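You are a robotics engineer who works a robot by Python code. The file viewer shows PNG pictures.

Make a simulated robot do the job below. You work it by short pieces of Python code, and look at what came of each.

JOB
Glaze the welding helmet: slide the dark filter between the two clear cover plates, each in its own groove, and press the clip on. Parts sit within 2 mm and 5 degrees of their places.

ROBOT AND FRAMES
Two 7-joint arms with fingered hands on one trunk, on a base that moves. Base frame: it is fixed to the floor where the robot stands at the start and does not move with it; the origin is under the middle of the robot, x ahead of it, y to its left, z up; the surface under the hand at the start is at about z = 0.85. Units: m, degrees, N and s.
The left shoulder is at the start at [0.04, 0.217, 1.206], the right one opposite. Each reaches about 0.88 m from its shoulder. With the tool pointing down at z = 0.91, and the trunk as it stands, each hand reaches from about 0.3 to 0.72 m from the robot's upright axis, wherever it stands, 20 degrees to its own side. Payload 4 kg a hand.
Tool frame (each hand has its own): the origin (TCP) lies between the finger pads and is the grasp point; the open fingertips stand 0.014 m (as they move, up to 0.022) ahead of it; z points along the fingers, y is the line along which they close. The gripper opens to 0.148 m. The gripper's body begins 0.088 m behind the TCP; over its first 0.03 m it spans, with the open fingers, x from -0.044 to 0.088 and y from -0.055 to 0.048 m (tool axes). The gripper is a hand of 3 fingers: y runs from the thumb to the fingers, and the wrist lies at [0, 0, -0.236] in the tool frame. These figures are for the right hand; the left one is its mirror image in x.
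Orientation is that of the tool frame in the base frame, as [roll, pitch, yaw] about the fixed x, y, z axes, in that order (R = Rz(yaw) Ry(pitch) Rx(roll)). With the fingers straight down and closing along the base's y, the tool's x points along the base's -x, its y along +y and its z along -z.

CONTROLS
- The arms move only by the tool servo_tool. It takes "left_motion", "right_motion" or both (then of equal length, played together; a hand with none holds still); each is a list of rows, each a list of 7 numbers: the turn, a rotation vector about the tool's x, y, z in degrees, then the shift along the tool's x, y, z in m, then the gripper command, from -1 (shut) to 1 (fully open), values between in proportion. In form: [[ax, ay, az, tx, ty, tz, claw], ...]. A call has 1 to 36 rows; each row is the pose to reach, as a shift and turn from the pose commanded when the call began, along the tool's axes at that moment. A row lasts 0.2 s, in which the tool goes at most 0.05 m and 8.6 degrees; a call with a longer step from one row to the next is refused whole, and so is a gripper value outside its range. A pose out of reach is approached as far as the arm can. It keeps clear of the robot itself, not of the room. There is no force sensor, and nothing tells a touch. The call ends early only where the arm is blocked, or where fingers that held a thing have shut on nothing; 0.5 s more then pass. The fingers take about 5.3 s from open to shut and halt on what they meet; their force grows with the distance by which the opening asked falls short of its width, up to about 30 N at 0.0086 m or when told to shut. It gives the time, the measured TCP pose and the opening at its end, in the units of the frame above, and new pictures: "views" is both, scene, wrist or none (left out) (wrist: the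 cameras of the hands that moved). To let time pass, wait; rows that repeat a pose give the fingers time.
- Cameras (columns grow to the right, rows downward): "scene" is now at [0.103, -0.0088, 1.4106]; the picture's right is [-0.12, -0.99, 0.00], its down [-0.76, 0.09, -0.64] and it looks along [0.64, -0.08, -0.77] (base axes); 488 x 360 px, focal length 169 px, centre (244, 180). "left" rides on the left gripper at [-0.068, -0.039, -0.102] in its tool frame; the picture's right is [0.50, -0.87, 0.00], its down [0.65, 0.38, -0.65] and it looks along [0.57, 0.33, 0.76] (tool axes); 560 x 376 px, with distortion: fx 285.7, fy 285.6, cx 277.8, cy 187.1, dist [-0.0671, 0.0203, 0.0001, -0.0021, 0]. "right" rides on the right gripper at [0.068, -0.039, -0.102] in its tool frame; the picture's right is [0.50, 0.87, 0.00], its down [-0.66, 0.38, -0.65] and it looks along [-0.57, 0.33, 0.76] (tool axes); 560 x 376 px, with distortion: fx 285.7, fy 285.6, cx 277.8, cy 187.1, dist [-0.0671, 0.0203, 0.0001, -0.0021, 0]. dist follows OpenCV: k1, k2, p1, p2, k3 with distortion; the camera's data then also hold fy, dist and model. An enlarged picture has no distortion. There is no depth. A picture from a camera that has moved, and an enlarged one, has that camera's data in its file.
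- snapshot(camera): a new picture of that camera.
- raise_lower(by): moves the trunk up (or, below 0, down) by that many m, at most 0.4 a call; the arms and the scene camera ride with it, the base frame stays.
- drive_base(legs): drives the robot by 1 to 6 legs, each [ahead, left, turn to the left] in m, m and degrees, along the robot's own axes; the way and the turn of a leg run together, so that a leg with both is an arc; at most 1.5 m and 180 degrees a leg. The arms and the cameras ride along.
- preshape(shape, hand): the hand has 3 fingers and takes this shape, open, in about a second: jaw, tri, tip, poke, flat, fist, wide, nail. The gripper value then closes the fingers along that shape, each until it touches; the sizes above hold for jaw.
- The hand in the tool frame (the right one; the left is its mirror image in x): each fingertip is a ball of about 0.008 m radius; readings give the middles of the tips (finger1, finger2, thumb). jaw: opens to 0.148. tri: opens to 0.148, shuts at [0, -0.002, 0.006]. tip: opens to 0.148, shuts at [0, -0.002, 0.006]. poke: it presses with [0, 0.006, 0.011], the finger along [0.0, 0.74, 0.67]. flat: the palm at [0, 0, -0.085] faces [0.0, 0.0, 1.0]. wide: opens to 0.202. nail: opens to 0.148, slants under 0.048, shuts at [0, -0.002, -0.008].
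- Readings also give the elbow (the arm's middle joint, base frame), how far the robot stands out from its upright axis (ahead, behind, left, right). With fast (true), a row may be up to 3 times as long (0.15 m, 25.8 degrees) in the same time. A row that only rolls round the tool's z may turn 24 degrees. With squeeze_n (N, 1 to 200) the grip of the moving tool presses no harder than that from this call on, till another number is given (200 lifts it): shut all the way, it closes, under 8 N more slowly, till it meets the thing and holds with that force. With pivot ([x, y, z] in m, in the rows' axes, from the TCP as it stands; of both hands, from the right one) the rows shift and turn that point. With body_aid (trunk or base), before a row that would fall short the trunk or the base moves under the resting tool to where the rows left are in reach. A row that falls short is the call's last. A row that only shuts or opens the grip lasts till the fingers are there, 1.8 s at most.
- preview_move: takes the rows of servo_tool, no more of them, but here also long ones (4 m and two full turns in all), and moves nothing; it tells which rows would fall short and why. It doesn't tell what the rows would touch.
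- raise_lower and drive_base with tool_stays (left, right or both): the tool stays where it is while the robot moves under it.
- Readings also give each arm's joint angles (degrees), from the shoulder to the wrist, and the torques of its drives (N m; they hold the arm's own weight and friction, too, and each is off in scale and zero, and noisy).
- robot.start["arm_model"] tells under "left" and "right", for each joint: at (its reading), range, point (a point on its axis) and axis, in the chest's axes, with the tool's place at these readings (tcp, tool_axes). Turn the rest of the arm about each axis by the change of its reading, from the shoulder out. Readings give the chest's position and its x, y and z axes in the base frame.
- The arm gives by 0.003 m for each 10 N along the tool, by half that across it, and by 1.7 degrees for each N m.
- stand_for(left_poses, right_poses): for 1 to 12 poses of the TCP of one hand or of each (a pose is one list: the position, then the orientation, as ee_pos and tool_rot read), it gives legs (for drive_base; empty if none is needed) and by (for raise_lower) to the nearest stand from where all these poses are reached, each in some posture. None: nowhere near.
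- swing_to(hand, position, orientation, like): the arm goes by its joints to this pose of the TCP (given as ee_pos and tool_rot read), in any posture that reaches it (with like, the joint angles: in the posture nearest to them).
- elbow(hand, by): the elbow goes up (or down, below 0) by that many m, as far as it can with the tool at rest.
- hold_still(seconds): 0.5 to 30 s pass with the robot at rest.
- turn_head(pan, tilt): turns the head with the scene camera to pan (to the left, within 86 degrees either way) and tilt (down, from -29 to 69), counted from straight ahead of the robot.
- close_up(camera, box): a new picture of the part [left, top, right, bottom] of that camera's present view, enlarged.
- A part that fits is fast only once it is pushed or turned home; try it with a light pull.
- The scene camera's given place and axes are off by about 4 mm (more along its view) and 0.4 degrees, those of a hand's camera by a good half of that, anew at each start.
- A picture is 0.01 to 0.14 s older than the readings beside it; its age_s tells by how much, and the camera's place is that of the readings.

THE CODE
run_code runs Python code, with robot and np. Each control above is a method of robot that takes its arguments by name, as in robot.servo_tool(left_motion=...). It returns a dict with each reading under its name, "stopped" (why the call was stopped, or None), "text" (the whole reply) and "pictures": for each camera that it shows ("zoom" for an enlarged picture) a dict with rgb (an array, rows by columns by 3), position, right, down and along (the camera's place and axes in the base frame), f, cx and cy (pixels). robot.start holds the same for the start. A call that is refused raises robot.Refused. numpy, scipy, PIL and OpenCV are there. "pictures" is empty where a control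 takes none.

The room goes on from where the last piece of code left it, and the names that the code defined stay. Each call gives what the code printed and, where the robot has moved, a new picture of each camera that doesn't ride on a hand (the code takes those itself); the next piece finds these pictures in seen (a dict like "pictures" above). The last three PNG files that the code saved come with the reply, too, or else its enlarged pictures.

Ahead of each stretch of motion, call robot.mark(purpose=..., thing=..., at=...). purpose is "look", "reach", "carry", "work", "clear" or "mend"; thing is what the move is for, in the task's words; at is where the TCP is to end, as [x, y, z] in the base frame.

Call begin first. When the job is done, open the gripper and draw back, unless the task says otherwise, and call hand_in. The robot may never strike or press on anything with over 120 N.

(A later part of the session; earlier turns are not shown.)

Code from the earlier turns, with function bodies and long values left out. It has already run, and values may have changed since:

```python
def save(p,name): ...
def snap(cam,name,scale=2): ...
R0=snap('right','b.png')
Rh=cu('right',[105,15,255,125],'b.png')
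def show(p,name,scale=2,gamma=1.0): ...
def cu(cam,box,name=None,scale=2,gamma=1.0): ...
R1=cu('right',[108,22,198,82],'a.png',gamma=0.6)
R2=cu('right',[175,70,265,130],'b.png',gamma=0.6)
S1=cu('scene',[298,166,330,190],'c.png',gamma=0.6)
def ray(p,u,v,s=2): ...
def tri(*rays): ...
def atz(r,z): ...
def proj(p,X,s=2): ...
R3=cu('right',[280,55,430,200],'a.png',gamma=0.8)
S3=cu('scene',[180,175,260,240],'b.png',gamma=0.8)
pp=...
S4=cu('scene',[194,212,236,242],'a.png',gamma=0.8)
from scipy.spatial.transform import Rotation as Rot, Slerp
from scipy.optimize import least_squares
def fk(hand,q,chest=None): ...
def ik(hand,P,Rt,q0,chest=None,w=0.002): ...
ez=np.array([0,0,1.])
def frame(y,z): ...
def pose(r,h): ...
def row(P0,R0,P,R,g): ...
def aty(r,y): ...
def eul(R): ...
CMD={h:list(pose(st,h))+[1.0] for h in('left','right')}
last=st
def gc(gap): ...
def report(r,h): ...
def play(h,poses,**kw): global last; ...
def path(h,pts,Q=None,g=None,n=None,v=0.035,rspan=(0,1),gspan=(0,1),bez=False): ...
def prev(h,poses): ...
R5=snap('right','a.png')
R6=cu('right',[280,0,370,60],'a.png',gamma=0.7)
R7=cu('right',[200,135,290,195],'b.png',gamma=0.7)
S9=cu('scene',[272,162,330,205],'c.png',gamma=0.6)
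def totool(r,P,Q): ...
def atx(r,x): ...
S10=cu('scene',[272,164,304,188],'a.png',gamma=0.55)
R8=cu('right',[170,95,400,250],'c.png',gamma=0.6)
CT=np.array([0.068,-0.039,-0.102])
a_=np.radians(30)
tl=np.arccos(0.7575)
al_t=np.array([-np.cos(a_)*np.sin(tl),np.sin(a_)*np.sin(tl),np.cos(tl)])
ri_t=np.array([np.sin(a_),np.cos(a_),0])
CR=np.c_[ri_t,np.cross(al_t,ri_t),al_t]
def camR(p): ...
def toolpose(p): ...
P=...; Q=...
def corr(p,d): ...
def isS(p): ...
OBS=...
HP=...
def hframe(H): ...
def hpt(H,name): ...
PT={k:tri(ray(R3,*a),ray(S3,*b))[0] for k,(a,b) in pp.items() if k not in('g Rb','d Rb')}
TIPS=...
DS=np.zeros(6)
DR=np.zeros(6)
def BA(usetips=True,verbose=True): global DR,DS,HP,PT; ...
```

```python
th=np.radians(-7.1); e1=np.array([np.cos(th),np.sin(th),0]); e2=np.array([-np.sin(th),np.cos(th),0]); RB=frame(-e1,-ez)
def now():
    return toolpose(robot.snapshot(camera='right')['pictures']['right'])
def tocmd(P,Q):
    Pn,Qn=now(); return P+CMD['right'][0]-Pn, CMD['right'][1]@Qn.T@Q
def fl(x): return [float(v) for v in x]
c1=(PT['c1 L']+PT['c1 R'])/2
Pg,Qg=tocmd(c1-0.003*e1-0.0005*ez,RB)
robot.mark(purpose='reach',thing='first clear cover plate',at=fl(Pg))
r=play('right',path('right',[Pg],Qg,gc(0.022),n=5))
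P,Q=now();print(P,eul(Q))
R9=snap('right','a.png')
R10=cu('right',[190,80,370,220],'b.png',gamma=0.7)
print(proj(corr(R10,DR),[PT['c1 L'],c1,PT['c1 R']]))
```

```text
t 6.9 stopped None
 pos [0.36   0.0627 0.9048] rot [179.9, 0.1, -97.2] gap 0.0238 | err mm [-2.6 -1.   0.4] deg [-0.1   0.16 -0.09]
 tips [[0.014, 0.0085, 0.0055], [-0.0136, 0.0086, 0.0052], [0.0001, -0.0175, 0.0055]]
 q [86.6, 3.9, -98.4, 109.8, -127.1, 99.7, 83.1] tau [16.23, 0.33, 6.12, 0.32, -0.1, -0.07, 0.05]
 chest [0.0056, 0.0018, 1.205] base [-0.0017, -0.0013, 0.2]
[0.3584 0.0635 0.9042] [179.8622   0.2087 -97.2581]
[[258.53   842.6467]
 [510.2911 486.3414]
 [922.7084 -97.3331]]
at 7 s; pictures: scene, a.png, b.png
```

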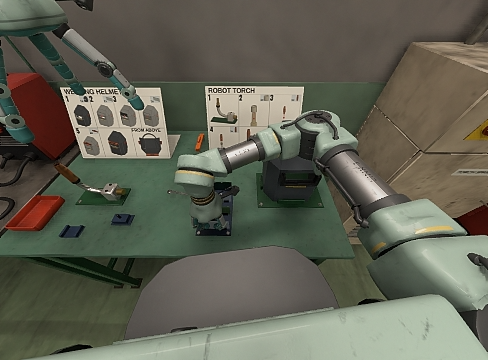

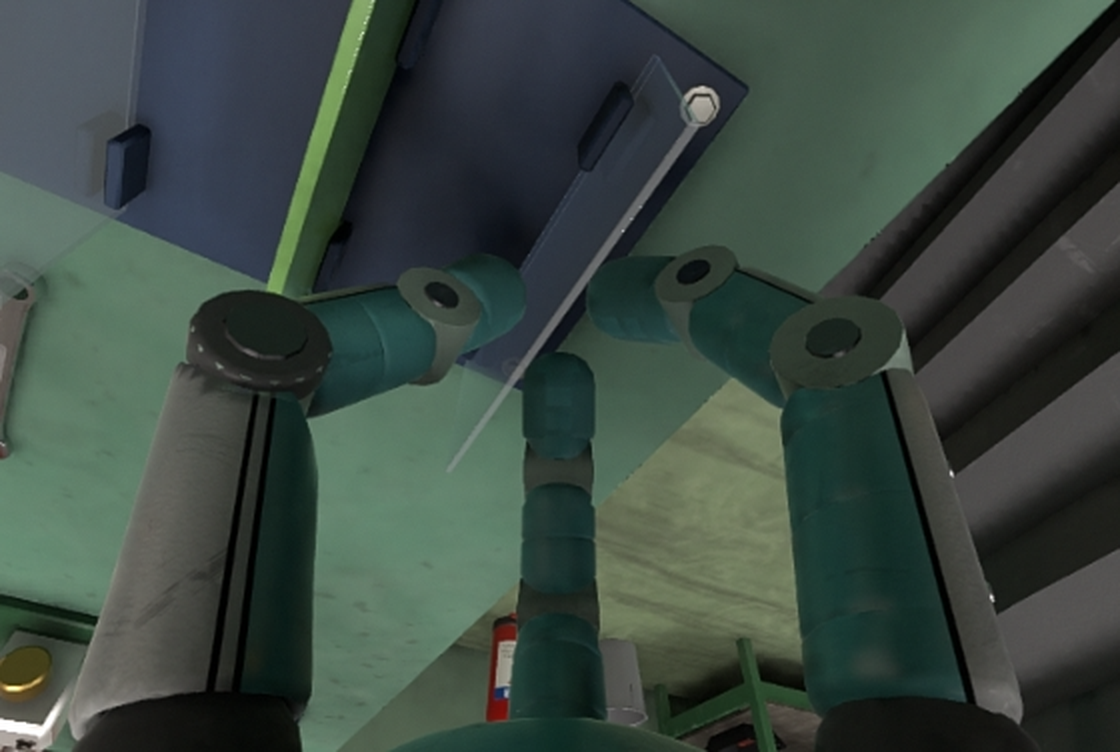

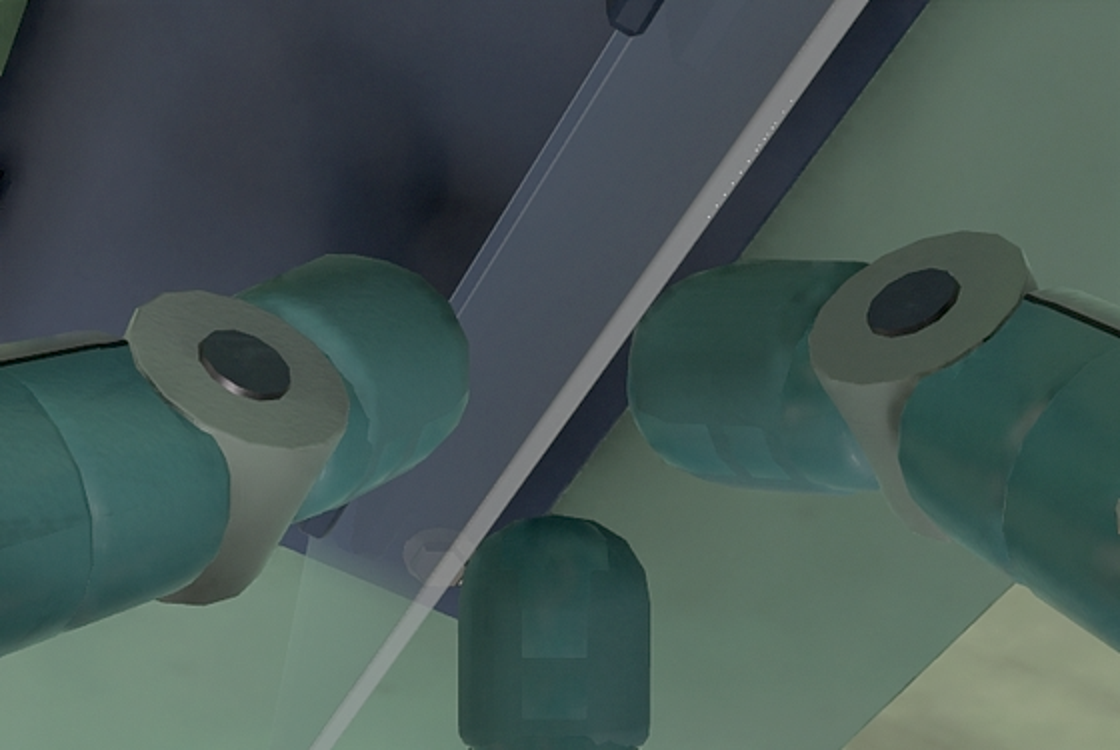

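```python
def zoomat(cam,X,name=None,gamma=0.7,w=None,base=None):
    p=robot.snapshot(camera=cam)['pictures'][cam] if base is None else base
    u,v=proj(corr(p,DS if cam=='scene' else (DR if cam=='right' else np.zeros(6))),X,1)[0]
    H,W=p['rgb'].shape[:2]
    w=w or (90 if cam!='scene' else 40); h=w*H/W
    l=float(np.clip(u-w/2,0,W-w));t=float(np.clip(v-h/2,0,H-h))
    return cu(cam,[l,t,l+w,t+h],name,gamma=gamma)
R11=zoomat('right',PT['c1 R']-0.02*ez,'a.png');R12=zoomat('right',PT['c1 L']-0.02*ez,'b.png')
print(proj(corr(R11,DR),[PT['c1 R'],PT['boltR']]),proj(corr(R12,DR),[PT['c1 L'],PT['boltL']]))
P0,Q0,_=CMD['right']; P1=P0+np.array([0.0007,0.0008,0.0003])
r=play('right',[(P1,Q0,gc(0.017)),(P1,Q0,-1),(P1,Q0,-1)],squeeze_n=15)
P,Q=now();print(P,eul(Q))
R13=snap('right','c.png')
```

```text
[[664.9353 571.6789]
 [697.3589 488.738 ]] [[503.1907 698.4373]
 [925.8359  71.0138]]
t 8.7 stopped None
 pos [0.3613 0.0636 0.9058] rot [-180.0, 0.2, -97.2] gap 0.0031 | err mm [-2.  -0.9  1.1] deg [-0.01  0.05 -0.09]
 tips [[0.0058, 0.0041, 0.0044], [-0.0052, 0.0038, 0.0043], [-0.0003, -0.0089, 0.0047]]
 q [86.6, 3.7, -98.4, 109.6, -127.1, 99.7, 83.1] tau [16.28, -0.4, 6.44, 0.75, 0.07, 0.01, 0.02]
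 chest [0.0056, 0.0018, 1.205] base [-0.0017, -0.0013, 0.2]
[0.3602 0.0646 0.904 ] [179.9443   0.2692 -97.2362]
at 9 s; pictures: scene, a.png, b.png, c.png
```

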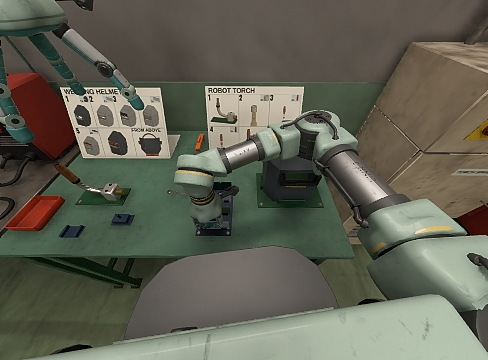

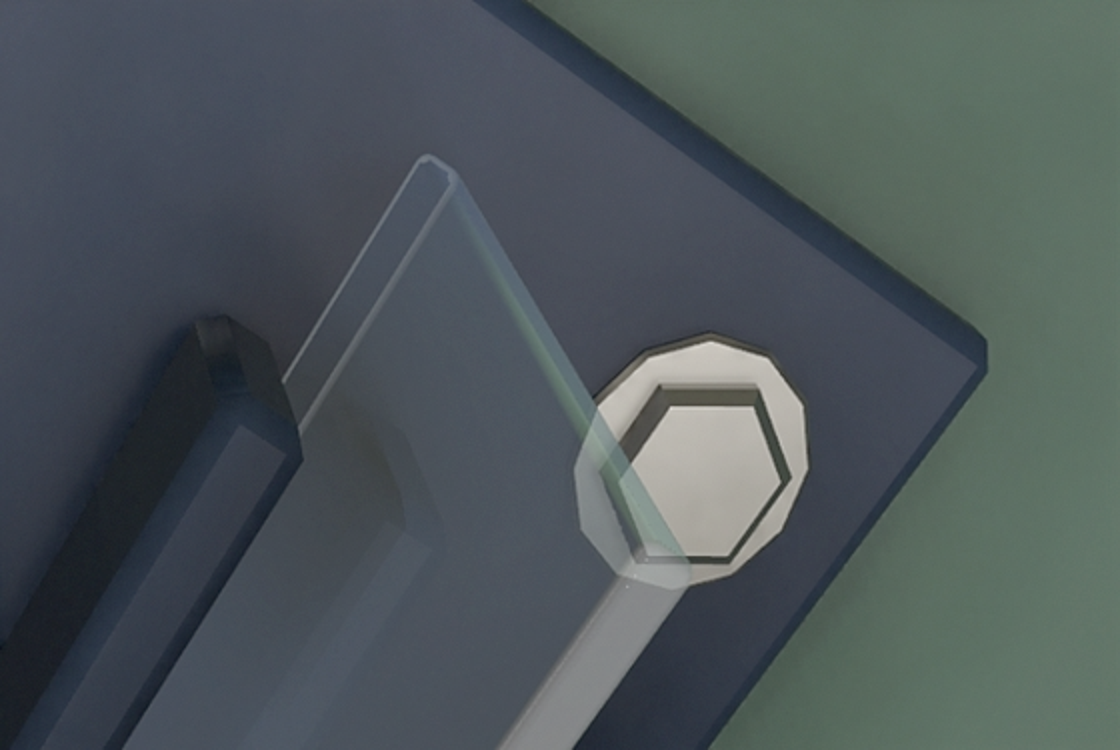

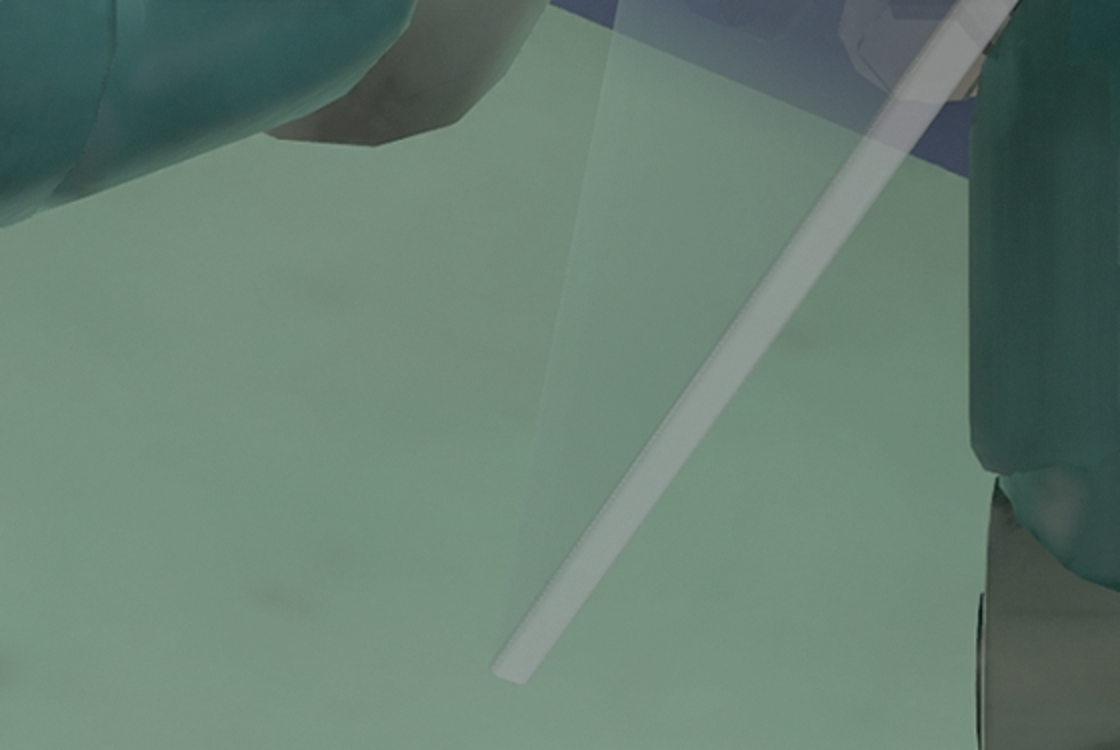

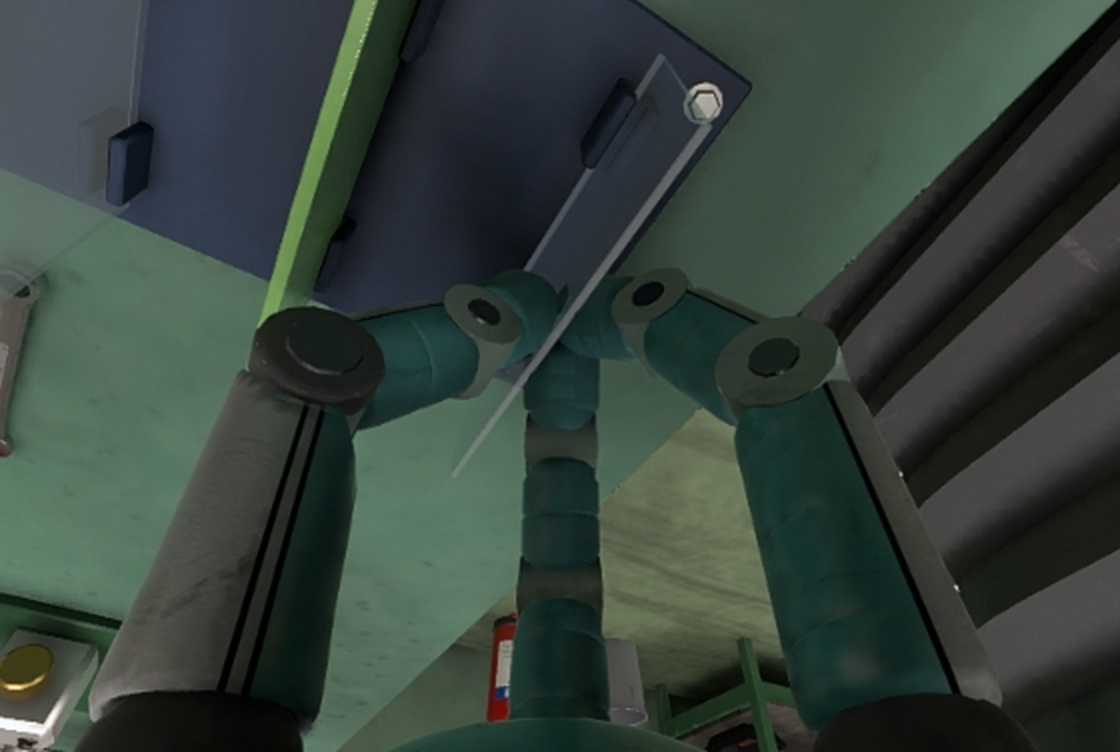

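```python
OBS+=[(R11,'c1 R',664,564,6),(R11,'boltR',700,481,6),(R12,'c1 L',508,678,8)]
robot.mark(purpose='carry',thing='first clear cover plate',at=[0.433,-0.225,1.06])
r=play('right',path('right',[CMD['right'][0]+0.016*ez],n=3))
P,Q=now();print(P,eul(Q))
R14=snap('right','c.png')
R15=zoomat('right',PT['c1 R']-0.004*ez,'a.png');R16=cu('right',[215,115,345,245],'b.png',gamma=0.6)
```

```text
t 9.7 stopped None
 pos [0.3613 0.0649 0.9202] rot [-180.0, 0.2, -97.2] gap 0.0031 | err mm [-2.   0.4 -0.5] deg [-0.01  0.05 -0.09]
 tips [[0.0058, 0.0041, 0.0044], [-0.0052, 0.0038, 0.0043], [-0.0003, -0.0089, 0.0047]]
 q [88.3, 3.7, -97.1, 109.9, -125.5, 100.7, 82.7] tau [17.0, 0.28, 6.65, 0.42, 0.05, 0.1, -0.02]
 chest [0.0055, 0.0018, 1.205] base [-0.0017, -0.0013, 0.2]
[0.3583 0.067  0.9198] [179.9418   0.1327 -97.2127]
at 10 s; pictures: scene, c.png, a.png, b.png
```

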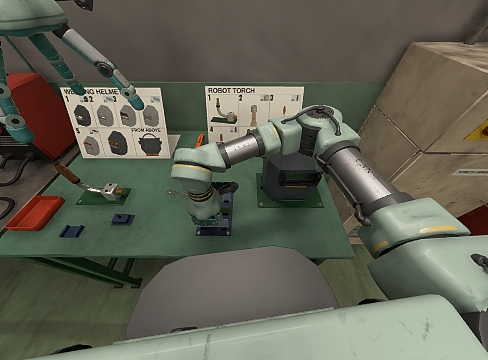

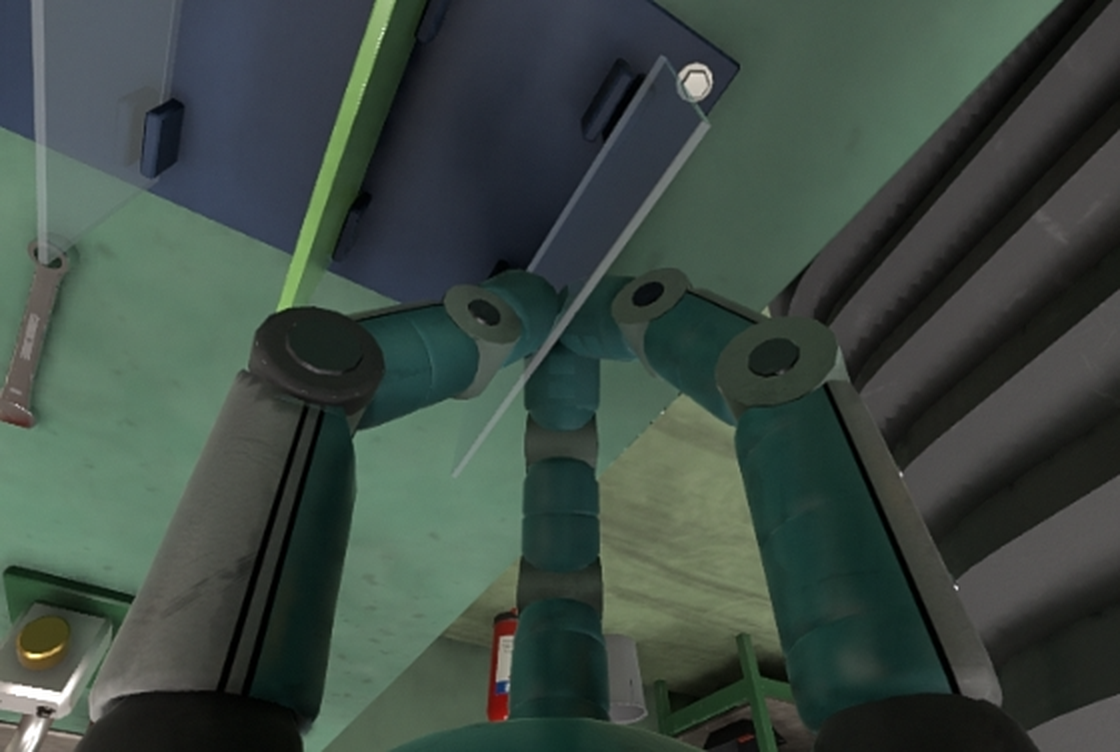

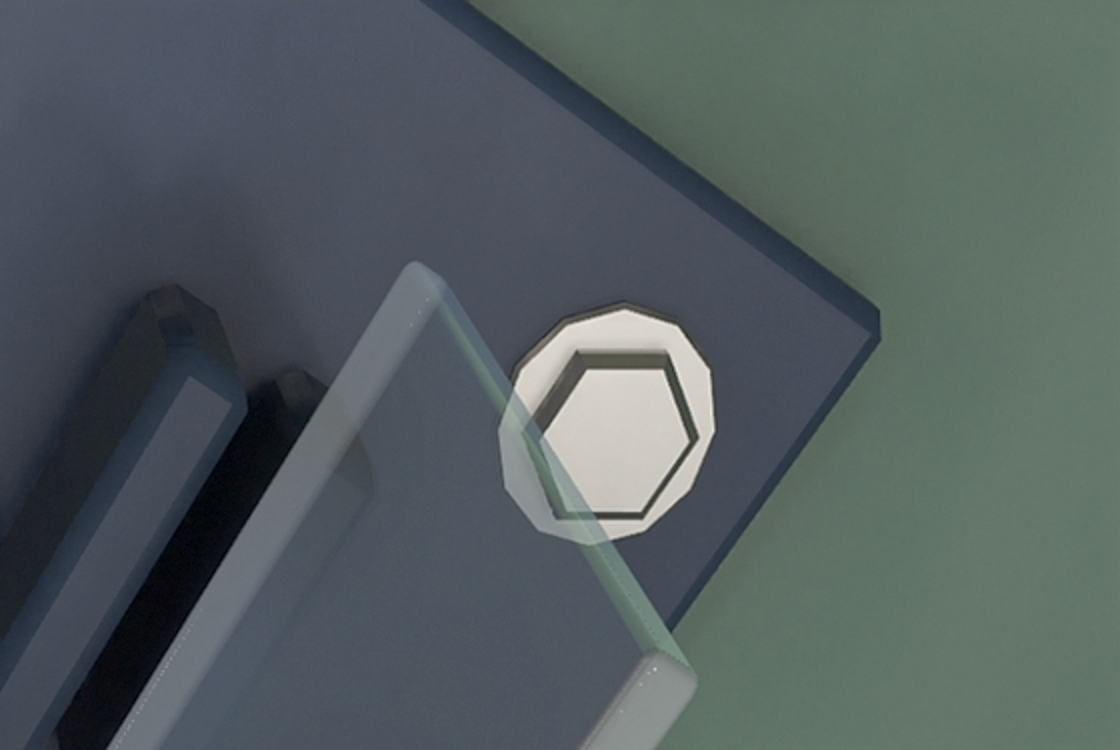

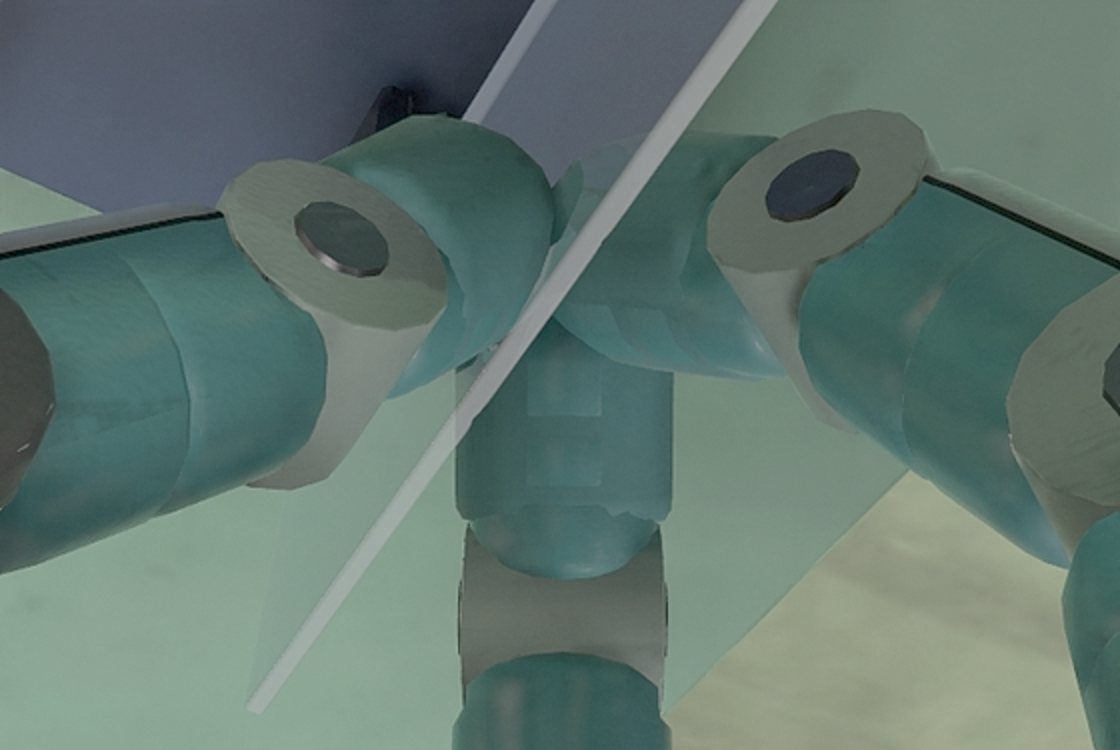

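```python
OBS+=[(R15,'boltR',615,440,6)]
BA()
print('bottom R in rack',atz(ray(corr(R11,DR),439,169),PT['rack nr'][2]),tri(ray(corr(R11,DR),439,169),ray(corr(R6,DR),463,83),ray(corr(S4,DS),820,394))[0],PT['c1 R'])
PL,PH=0.107,0.051
def fitplate(pts,lines=(),prior=(0,-0.0025,-0.001),Ptool=None):
    # plate frame = tool axes, origin mid top edge; x>0 right end, z>0 down
    def W(x,p,l):
        P,Q=toolpose(p) if not isS(p) else Ptool
        return P+Q@(x[:3]+Rot.from_rotvec(x[3:6]).apply(l))
    def f(x):
        res=[]
        for p,l,uv in pts:
            res+=list((proj(corr(p,DS if isS(p) else DR),W(x,p,l))[0]-uv)/2/p['f']/0.001)
        for p,l0,l1,uv in lines:
            a,b=proj(corr(p,DS if isS(p) else DR),[W(x,p,l0),W(x,p,l1)]);d=(b-a)/np.linalg.norm(b-a);e=np.array(uv)-a
            res.append((d[0]*e[1]-d[1]*e[0])/2/p['f']/0.001)
        return np.r_[res,(x[:3]-prior)/0.002,x[3:]/0.03]
    s=least_squares(f,np.r_[prior,0,0,0],x_scale=0.001)
    print('plate in tool mm',(s.x[:3]*1000).round(2),'deg',np.degrees(s.x[3:]).round(2),'res',s.fun.round(1))
    return s.x
TR,TL,BR,BL=[np.array(v) for v in([PL/2,0,0],[-PL/2,0,0],[PL/2,0,PH],[-PL/2,0,PH])]
g1=fitplate([(R15,TR,(673,668)),(R15,BR,(428,277)),(R16,TL,(253,708))],[(R16,BR,BL,(480,112)),(R16,TL,BL,(275,540)),(R16,TL,TR,(700,90))])
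def tool_for(g,dd,dz,dl=0,tilt=0):
    # tool pose so the plate's bottom-edge middle is at helmet-local (dd,dl,dz), plate upright
    o,M=hframe(HP); Rp=Rot.from_rotvec(M[:,1]*np.radians(tilt)).as_matrix()@frame(-M[:,0],-ez)
    Q=Rp@Rot.from_rotvec(g[3:]).as_matrix().T
    return o+M@np.array([dd,dl,dz])-Rp@np.array([0,0,PH])-Q@g[:3],Q
Pt,Qt=tool_for(g1,0.0056,0.014);print(Pt,eul(Qt))
Pc_,Qc_=tocmd(Pt,Qt);P0=CMD['right'][0]
ps=path('right',[P0+[0,0,0.12],[0.38,-0.06,1.13],Pc_+[-0.01,0,0.04],Pc_],Qc_,n=14,bez=True)
for p in ps: print(p[0])
prev('right',ps)
```

```text
cost 52.52967719949758 237 rb 0.008113515769407666
DS [ 0.0003 -0.0009  0.0071 -0.0034  0.0006  0.0008] 
DR [-0.0012  0.0009  0.0022  0.004   0.0009 -0.0037] 
sd [0.0004 0.0005 0.0011 0.0015 0.0022 0.0023 0.0003 0.0008 0.0006 0.0016 0.0029]
{'x': 0.4281, 'y': -0.2246, 'z': 1.0199, 'yaw': -0.1241, 'r0': -0.0083, 'r1': -0.0031, 'r3': 0.0082, 'ri': 0.0489, 'ro': 0.0546, 'wi': 0.0574, 'wo': 0.0598, 'wb': 0.0081, 'wf': -0.0084, 'bd': 0.0098, 'bw': 0.0659, 'bz': 0.0094, 'fz': -0.0398, 'fd': -0.0102, 'fi': 0.0548, 'fo': 0.0594} -7.110478605192079
  res c1 L (508, 678) [-3.2 13.5]
  res boltR (615, 440) [ -1.1 -21.6]
c1 [0.3621 0.0647 0.9045] 0.107 -7.06
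g [0.4163 0.0578 0.9045] 0.107 -6.99
c2 [0.4705 0.051  0.9045] 0.1062 -6.93
d [0.5248 0.044  0.9045] 0.1067 -6.89
[0.3302 0.0088 0.8531]
bottom R in rack [0.355  0.0114 0.8531] [0.3552 0.0115 0.8536] [0.3555 0.0116 0.9045]
plate in tool mm [-0.46 -2.18 -1.28] deg [-0.3   0.26 -0.12] res [ 1.1  0.6  0.3  0.7 -1.6  0.4 -2.6 -4.   1.9 -0.2  0.2 -0.1 -0.2  0.2 -0.1]
[ 0.4314 -0.2255  1.0836] [-179.6984    0.262   -97.2323]
[0.3633 0.0643 0.9263]
[0.3635 0.0628 0.9429]
[0.3645 0.0563 0.9698]
[0.3671 0.0401 1.0033]
[0.3714 0.0161 1.0335]
[ 0.377  -0.0131  1.0584]
[ 0.3838 -0.0458  1.0781]
[ 0.3915 -0.0808  1.093 ]
[ 0.4003 -0.1172  1.1031]
[ 0.41   -0.1544  1.1081]
[ 0.4204 -0.1903  1.1071]
[ 0.4292 -0.2156  1.1   ]
[ 0.4348 -0.2269  1.0897]
[ 0.4364 -0.228   1.0845]
every row is in reach
right fingertips at the last pose, as now bent (base frame): [[0.429, -0.233, 1.08], [0.43, -0.222, 1.08], [0.442, -0.229, 1.08]]
at 10 s; pictures: scene
```

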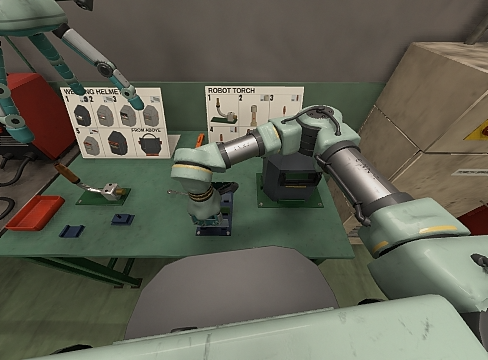

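```python
OBS=OBS[:-1]; BA(verbose=False)
ps=path('right',[P0+[0,0,0.12],[0.38,-0.06,1.13],Pc_+[-0.01,0,0.04],Pc_],Qc_,n=16,bez=True)
robot.mark(purpose='carry',thing='first clear cover plate',at=fl(Pc_))
r=play('right',ps)
P,Q=now();print(P,eul(Q),'want',Pt,eul(Qt))
A0=snap('right','c.png')
A1=zoomat('right',hpt(HP,'H r2 o R'),'a.png',gamma=0.55);A2=zoomat('right',hpt(HP,'H r2 o L'),'b.png',gamma=0.55)
```

```text
cost 37.074303193747916 235 rb 0.008125177131264469
DS [ 0.0002 -0.001   0.0072 -0.0037  0.0009  0.001 ] 
DR [-0.0012  0.0009  0.0024  0.0044  0.0008 -0.0033] 
sd [0.0004 0.0005 0.0011 0.0015 0.0022 0.0023 0.0003 0.0008 0.0006 0.0016 0.0029]
{'x': 0.428, 'y': -0.2246, 'z': 1.0198, 'yaw': -0.1244, 'r0': -0.0083, 'r1': -0.0031, 'r3': 0.0082, 'ri': 0.0489, 'ro': 0.0545, 'wi': 0.0574, 'wo': 0.0598, 'wb': 0.0081, 'wf': -0.0084, 'bd': 0.0098, 'bw': 0.0659, 'bz': 0.0094, 'fz': -0.0398, 'fd': -0.0102, 'fi': 0.0548, 'fo': 0.0594} -7.126963797904839
  res c1 L (508, 678) [-3.1 13.5]
t 13.5 stopped None
 pos [ 0.434  -0.2287  1.0863] rot [-179.5, 0.3, -97.2] gap 0.0031 | err mm [-2.4 -0.7  1.8] deg [-0.06 -0.09 -0.07]
 tips [[0.0058, 0.0041, 0.0044], [-0.0052, 0.0038, 0.0043], [-0.0003, -0.0089, 0.0047]]
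 q [110.7, 48.6, -95.0, 114.7, -111.6, 114.4, 35.4] tau [14.35, -2.76, 6.23, -0.74, -0.07, -0.07, 0.04]
 chest [0.0053, -0.001, 1.2046] base [-0.0017, -0.0013, 0.2]
[ 0.4329 -0.2275  1.0848] [-179.5855    0.3627  -97.2965] want [ 0.4314 -0.2255  1.0836] [-179.6984    0.262   -97.2323]
at 14 s; pictures: scene, c.png, a.png, b.png
```

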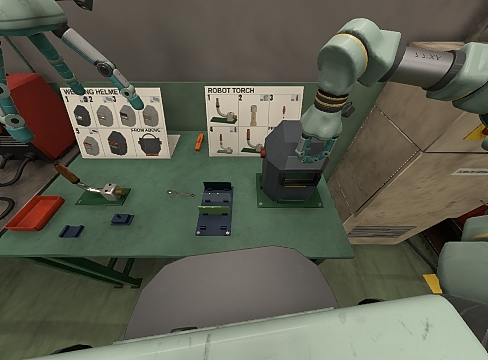

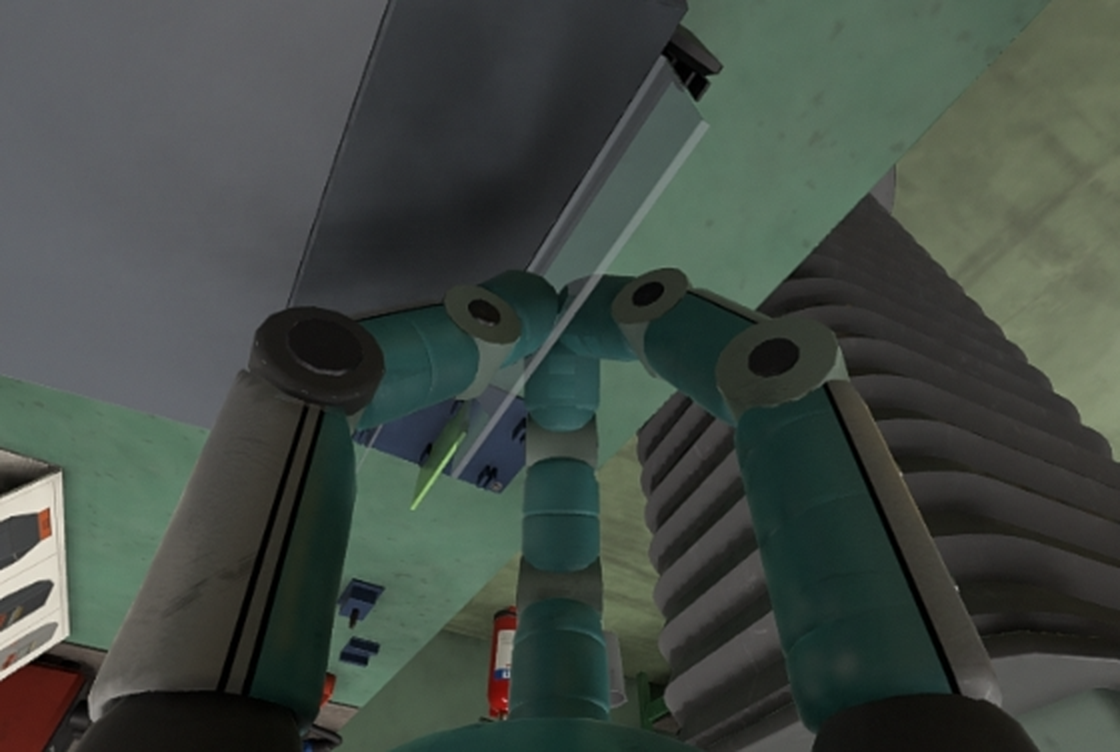

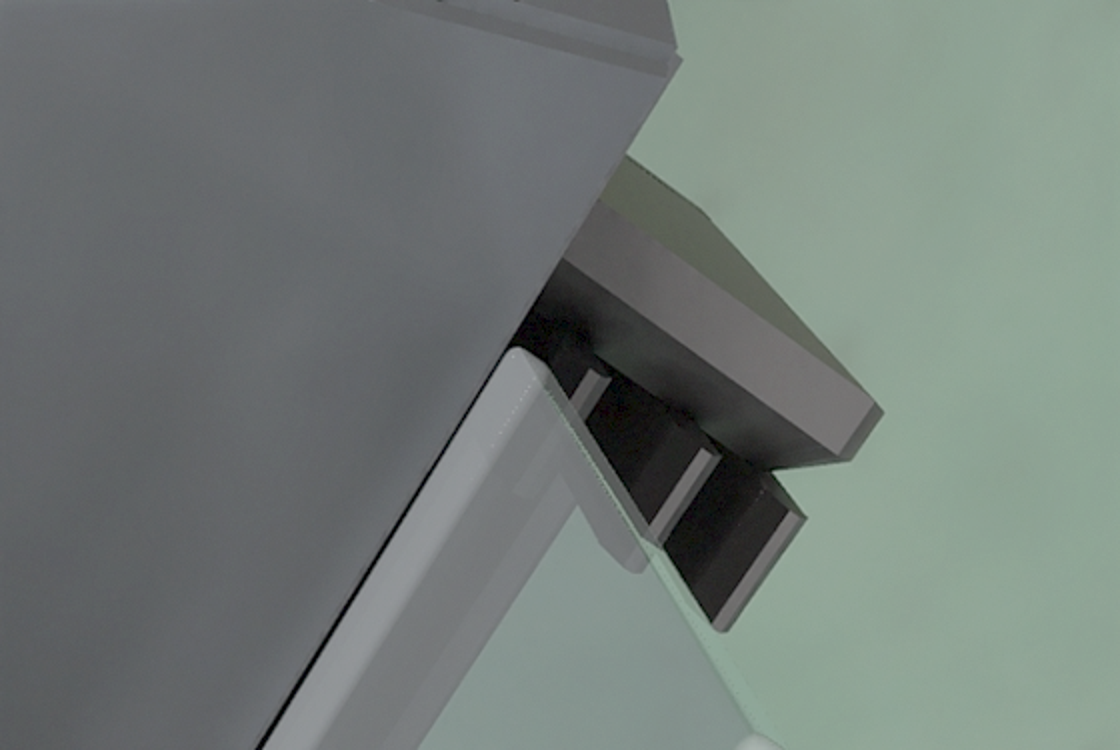

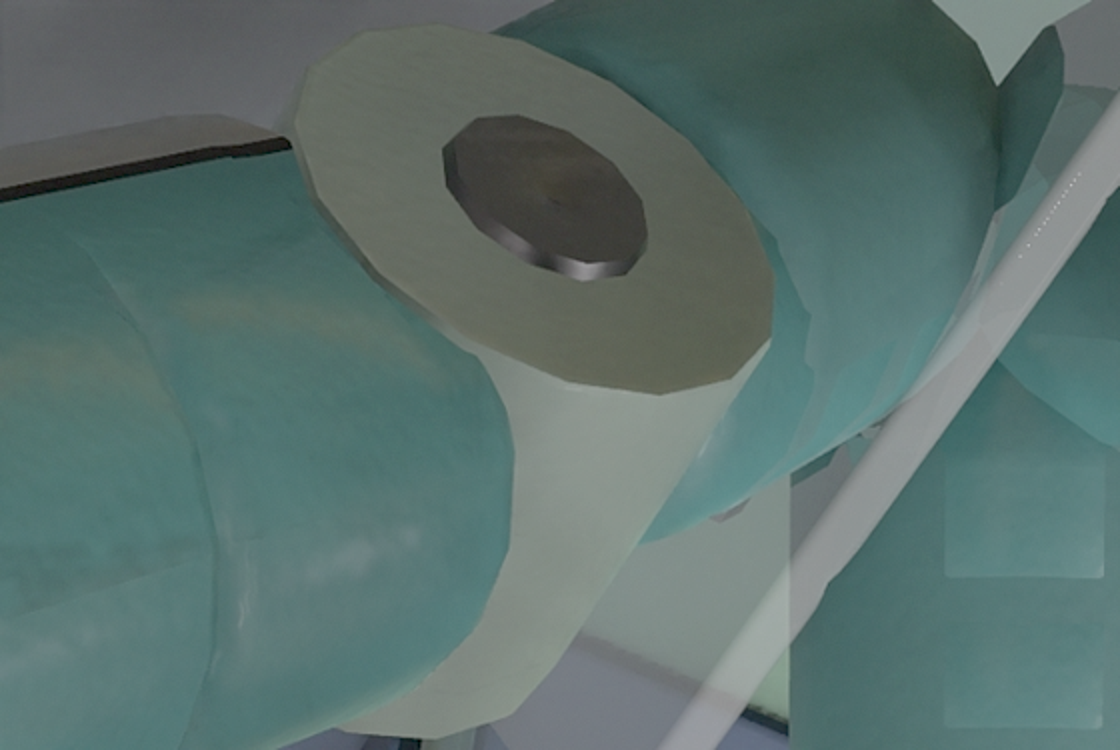

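```python
A3=zoomat('scene',hpt(HP,'H r2 o R')+0.025*ez,'a.png',gamma=0.55,w=44);A4=zoomat('scene',hpt(HP,'H r2 o L')+0.025*ez,'b.png',gamma=0.55,w=44)
A5=cu('right',[240,85,330,145],'c.png',gamma=0.55)
for n in['H r0 o R','H r0 i R','H r1 o R','H r2 o R','H wf i R','H wf o R','H brow o R']: print(n,proj(corr(A1,DR),hpt(HP,n)),proj(corr(A3,DS),hpt(HP,n)))
def platepts(g,P,Q,ls=(TR,TL,BR,BL)): return np.array([P+Q@(g[:3]+Rot.from_rotvec(g[3:]).apply(l)) for l in ls])
X=platepts(g1,*toolpose(A1))
print(proj(corr(A1,DR),X),proj(corr(A3,DS),X),proj(corr(A4,DS),X))
```

```text
H r0 o R [[752.9817 500.4874]] [[446.2428 547.2432]]
H r0 i R [[673.9126 616.5074]] [[404.4779 547.0238]]
H r1 o R [[663.7633 437.4097]] [[435.6738 518.8546]]
H r2 o R [[553.0087 359.1059]] [[423.0514 484.9507]]
H wf i R [[796.7187 441.3431]] [[467.7143 548.096 ]]
H wf o R [[831.581  390.2351]] [[485.1875 548.1879]]
H brow o R [[626.4683  37.1225]] [[515.4174 403.5009]]
[[ 778.7633  754.5636]
 [-702.4043 2812.6472]
 [ 531.1019  365.097 ]
 [-576.4422 2133.4779]] [[ 600.0352  108.1374]
 [-253.2234  102.4458]
 [ 457.2165  387.0499]
 [-330.0546  381.6142]] [[1419.8352  112.5374]
 [ 566.5766  106.8458]
 [1277.0165  391.4499]
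 [ 489.7454  386.0142]]
at 14 s; pictures: a.png, b.png, c.png
```

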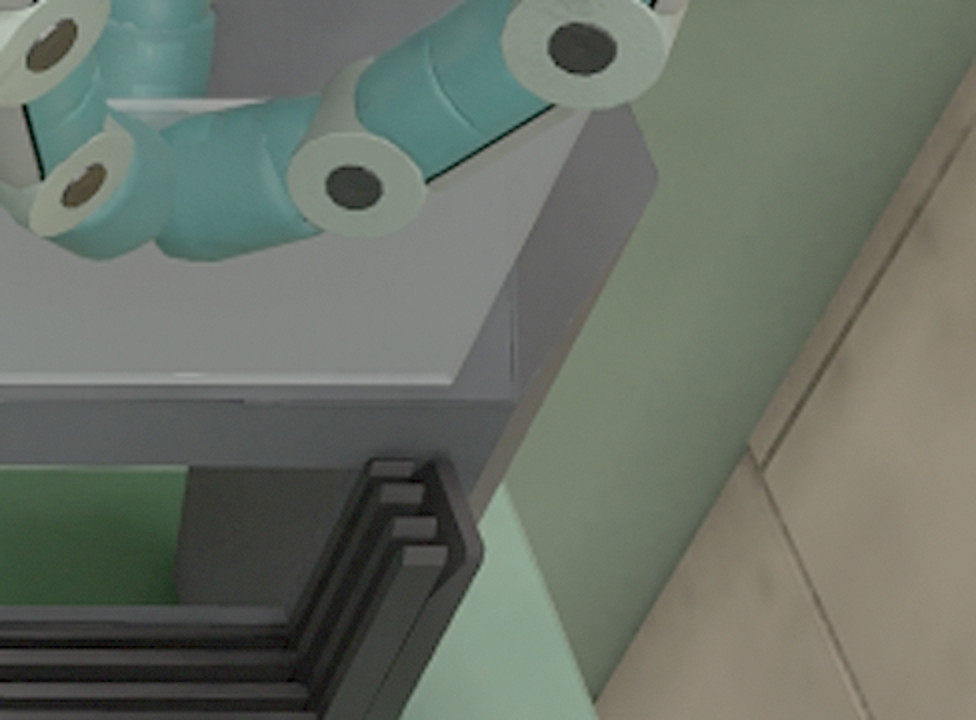

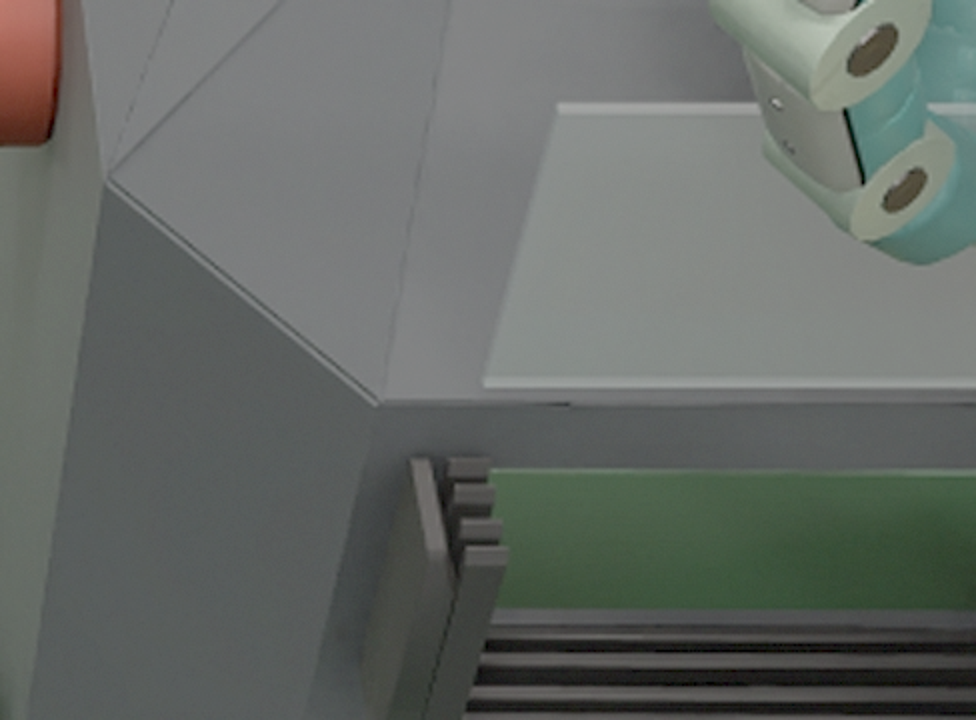

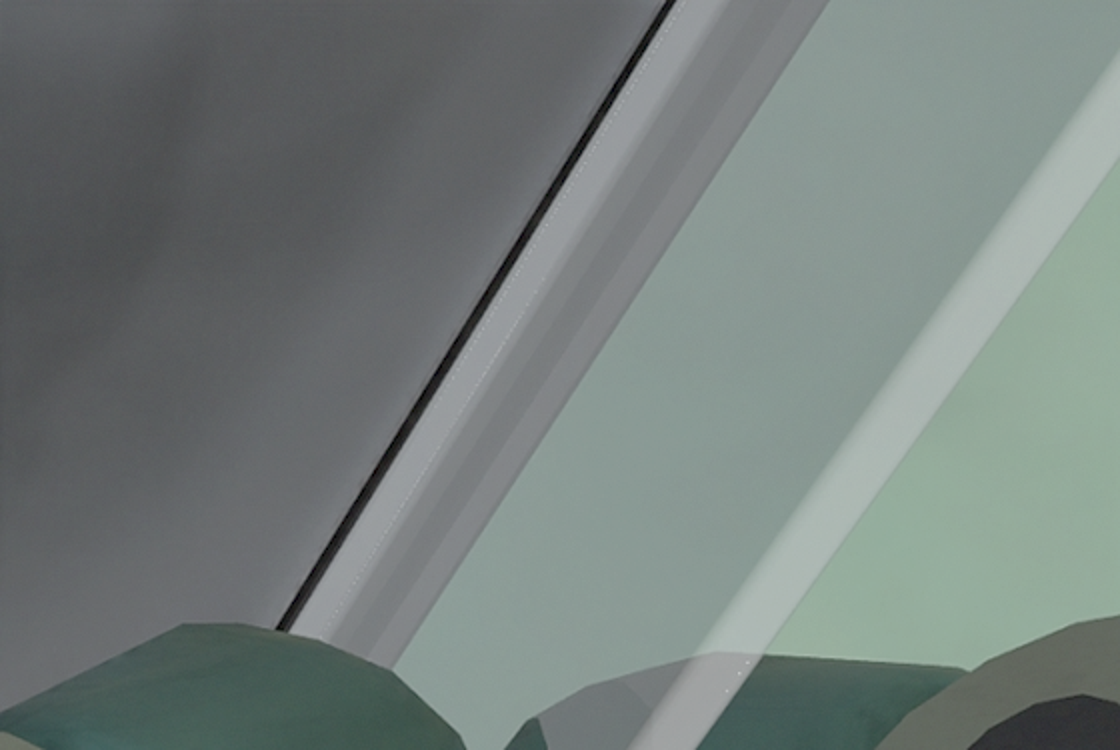

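```python
def rel(hobs,pobs,plines=(),hlines=(),g0=None,gs=(0.001,0.02),ls=None,sh=(0.002,0.005)):
    # returns true tool pose (helmet-fit world) and part-in-tool pose
    ph=[o[0] for o in list(hobs)+list(pobs)+list(plines) if not isS(o[0])][0]
    Pn,Qn=toolpose(ph)
    def un(x):
        Q=Rot.from_rotvec(x[3:6]).as_matrix()@Qn;return Pn+x[:3],Q,x[12:18]
    def C(x,p):
        if isS(p): return corr(p,DS+x[6:12])
        P,Q,_=un(x);q=dict(p);q['position']=P+Q@CT;q['right'],q['down'],q['along']=(Q@CR).T;return corr(q,DR)
    def ld(ab,uv):
        a,b=ab;d=(b-a)/np.linalg.norm(b-a);e=np.array(uv)-a;return d[0]*e[1]-d[1]*e[0]
    def f(x):
        P,Q,g=un(x);res=[]
        sg=lambda p:(1.5 if isS(p) else 3)*max(p['f']/1750,0.6)
        for p,n,uv in hobs: res+=list((proj(C(x,p),hpt(HP,n))[0]-uv)/sg(p))
        for p,l,uv in pobs: res+=list((proj(C(x,p),platepts(g,P,Q,[l]))[0]-uv)/sg(p))
        for p,a,b,uv in plines: res.append(ld(proj(C(x,p),platepts(g,P,Q,[a,b])),uv)/sg(p))
        for p,a,b,uv in hlines: res.append(ld(proj(C(x,p),[hpt(HP,a)+x[18]*e1,hpt(HP,b)+x[18]*e1]),uv)/sg(p))
        return np.r_[res,x[:3]/sh[0],x[3:6]/sh[1],x[6:9]/0.0015,x[9:12]/0.003,(g[:3]-g0[:3])/gs[0],(g[3:]-g0[3:])/gs[1],x[18]/0.0003]
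    s=least_squares(f,np.r_[np.zeros(12),g0,0],x_scale=0.001);P,Q,g=un(s.x)
    o,M=hframe(HP)
    print('res',s.fun.round(1));print('tool',P,eul(Q),'g',(g[:3]*1000).round(2),np.degrees(g[3:]).round(2))
    print('corners TR TL BR BL in helmet (depth,left,up) mm\n',((platepts(g,P,Q,ls or (TR,TL,BR,BL))-o)@M*1000).round(2))
    return P,Q,g
BRW=('H brow o R','H brow o L')
Pe,Qe,g1=rel([(A1,'H r0 o R',(798,515)),(A1,'H r0 i R',(720,630)),(A1,'H r1 o R',(710,452)),(A1,'H r1 i R',(634,568)),(A1,'H r2 o R',(600,373)),(A1,'H wf i R',(840,457)),(A1,'H wf o R',(875,404)),
 (A3,'H r0 o R',(446,548)),(A3,'H r0 i R',(404,548)),(A3,'H r1 o R',(436,519)),(A3,'H r2 o R',(423,485)),(A4,'H r0 o L',(466,548)),(A4,'H r0 i L',(507,548)),(A4,'H r3 o L',(449,459)),(A4,'H r1 o L',(460,520)),(A4,'H r2 o L',(453,485))],
 [(A1,BR,(529,360)),(A3,BR,(452,381)),(A4,BL,(484,383)),(A4,TL,(558,106)),(A0,TL,(454,476)),(A0,TR,(705,124))],
 [(A5,BR,BL,(312,635)),(A5,TR,TL,(1120,105)),(A5,TR,TL,(665,750))],[(A1,*BRW,(627,153)),(A1,*BRW,(255,750)),(A5,*BRW,(666,0)),(A5,*BRW,(275,630))],g0=g1)
```

```text
res [ 0.1 -0.1 -0.7  0.2 -0.2 -0.1 -1.4  0.7 -0.4  0.2  0.9 -0.5  1.   0.2  0.4  0.2  0.5 -0.   0.1  0.5  0.3  0.5 -0.3 -0.1  0.2  0.1 -0.3 -0.3  0.1 -0.3  0.4
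  0.4  0.8  0.  -1.7 -1.2 -0.   0.5  0.4 -0.2  0.5 -0.2  0.5 -0.3 -0.2  0.5 -0.7 -0.7  0.   0.1  0.3  1.   0.1 -0.2  0.5 -0.4 -0.1  0.3 -0.1  0.2 -0.1 -0.2
 -0.2 -0.2  0.3  0.2 -0.   0.3 -0.4 -1.1]
tool [ 0.4348 -0.2272  1.0843] [-179.4939    0.5099  -97.3267] g [-0.62 -1.92 -1.08] [-0.32  0.63 -0.58]
corners TR TL BR BL in helmet (depth,left,up) mm
 [[  9.33 -54.67  65.7 ]
 [  8.64  52.33  65.46]
 [  9.5  -54.78  14.7 ]
 [  8.81  52.22  14.46]]
at 14 s; pictures: none, as the robot has not moved
```

```python
def relcmd(Pe,Qe,P,Q): return CMD['right'][0]+P-Pe, Q@Qe.T@CMD['right'][1]
Pt,Qt=tool_for(g1,0.0056,0.0025);Pc_,Qc_=relcmd(Pe,Qe,Pt,Qt)
robot.mark(purpose='carry',thing='first clear cover plate',at=fl(Pc_))
r=play('right',path('right',[Pc_+[0,0,0.012],Pc_],Qc_,n=4,bez=True))
def look(hz=0.02):
    global A0,A1,A3,A4,A5
    A0=robot.snapshot(camera='right')['pictures']['right']
    A1=zoomat('right',hpt(HP,'H r2 o R'),'a.png',gamma=0.55)
    A3=zoomat('scene',hpt(HP,'H r2 o R')+hz*ez,None,w=44);A4=zoomat('scene',hpt(HP,'H r2 o L')+hz*ez,None,w=44)
    show(A3,'b.png',gamma=0.55);show(A4,'c.png',gamma=0.55)
    A5=cu('right',[240,85,330,145])
look()
```

```text
t 15.2 stopped None
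 pos [ 0.4316 -0.2276  1.0734] rot [-179.5, 0.3, -97.2] gap 0.0031 | err mm [-1.6 -1.2  1. ] deg [-0.21 -0.26  0.3 ]
 tips [[0.0058, 0.0041, 0.0044], [-0.0052, 0.0038, 0.0043], [-0.0003, -0.0089, 0.0047]]
 q [109.0, 49.0, -94.9, 116.3, -112.4, 113.1, 37.3] tau [13.95, -4.09, 6.31, -1.02, -0.08, -0.07, 0.04]
 chest [0.0054, -0.001, 1.2046] base [-0.0017, -0.0013, 0.2]
at 15 s; pictures: scene, a.png, b.png, c.png
```

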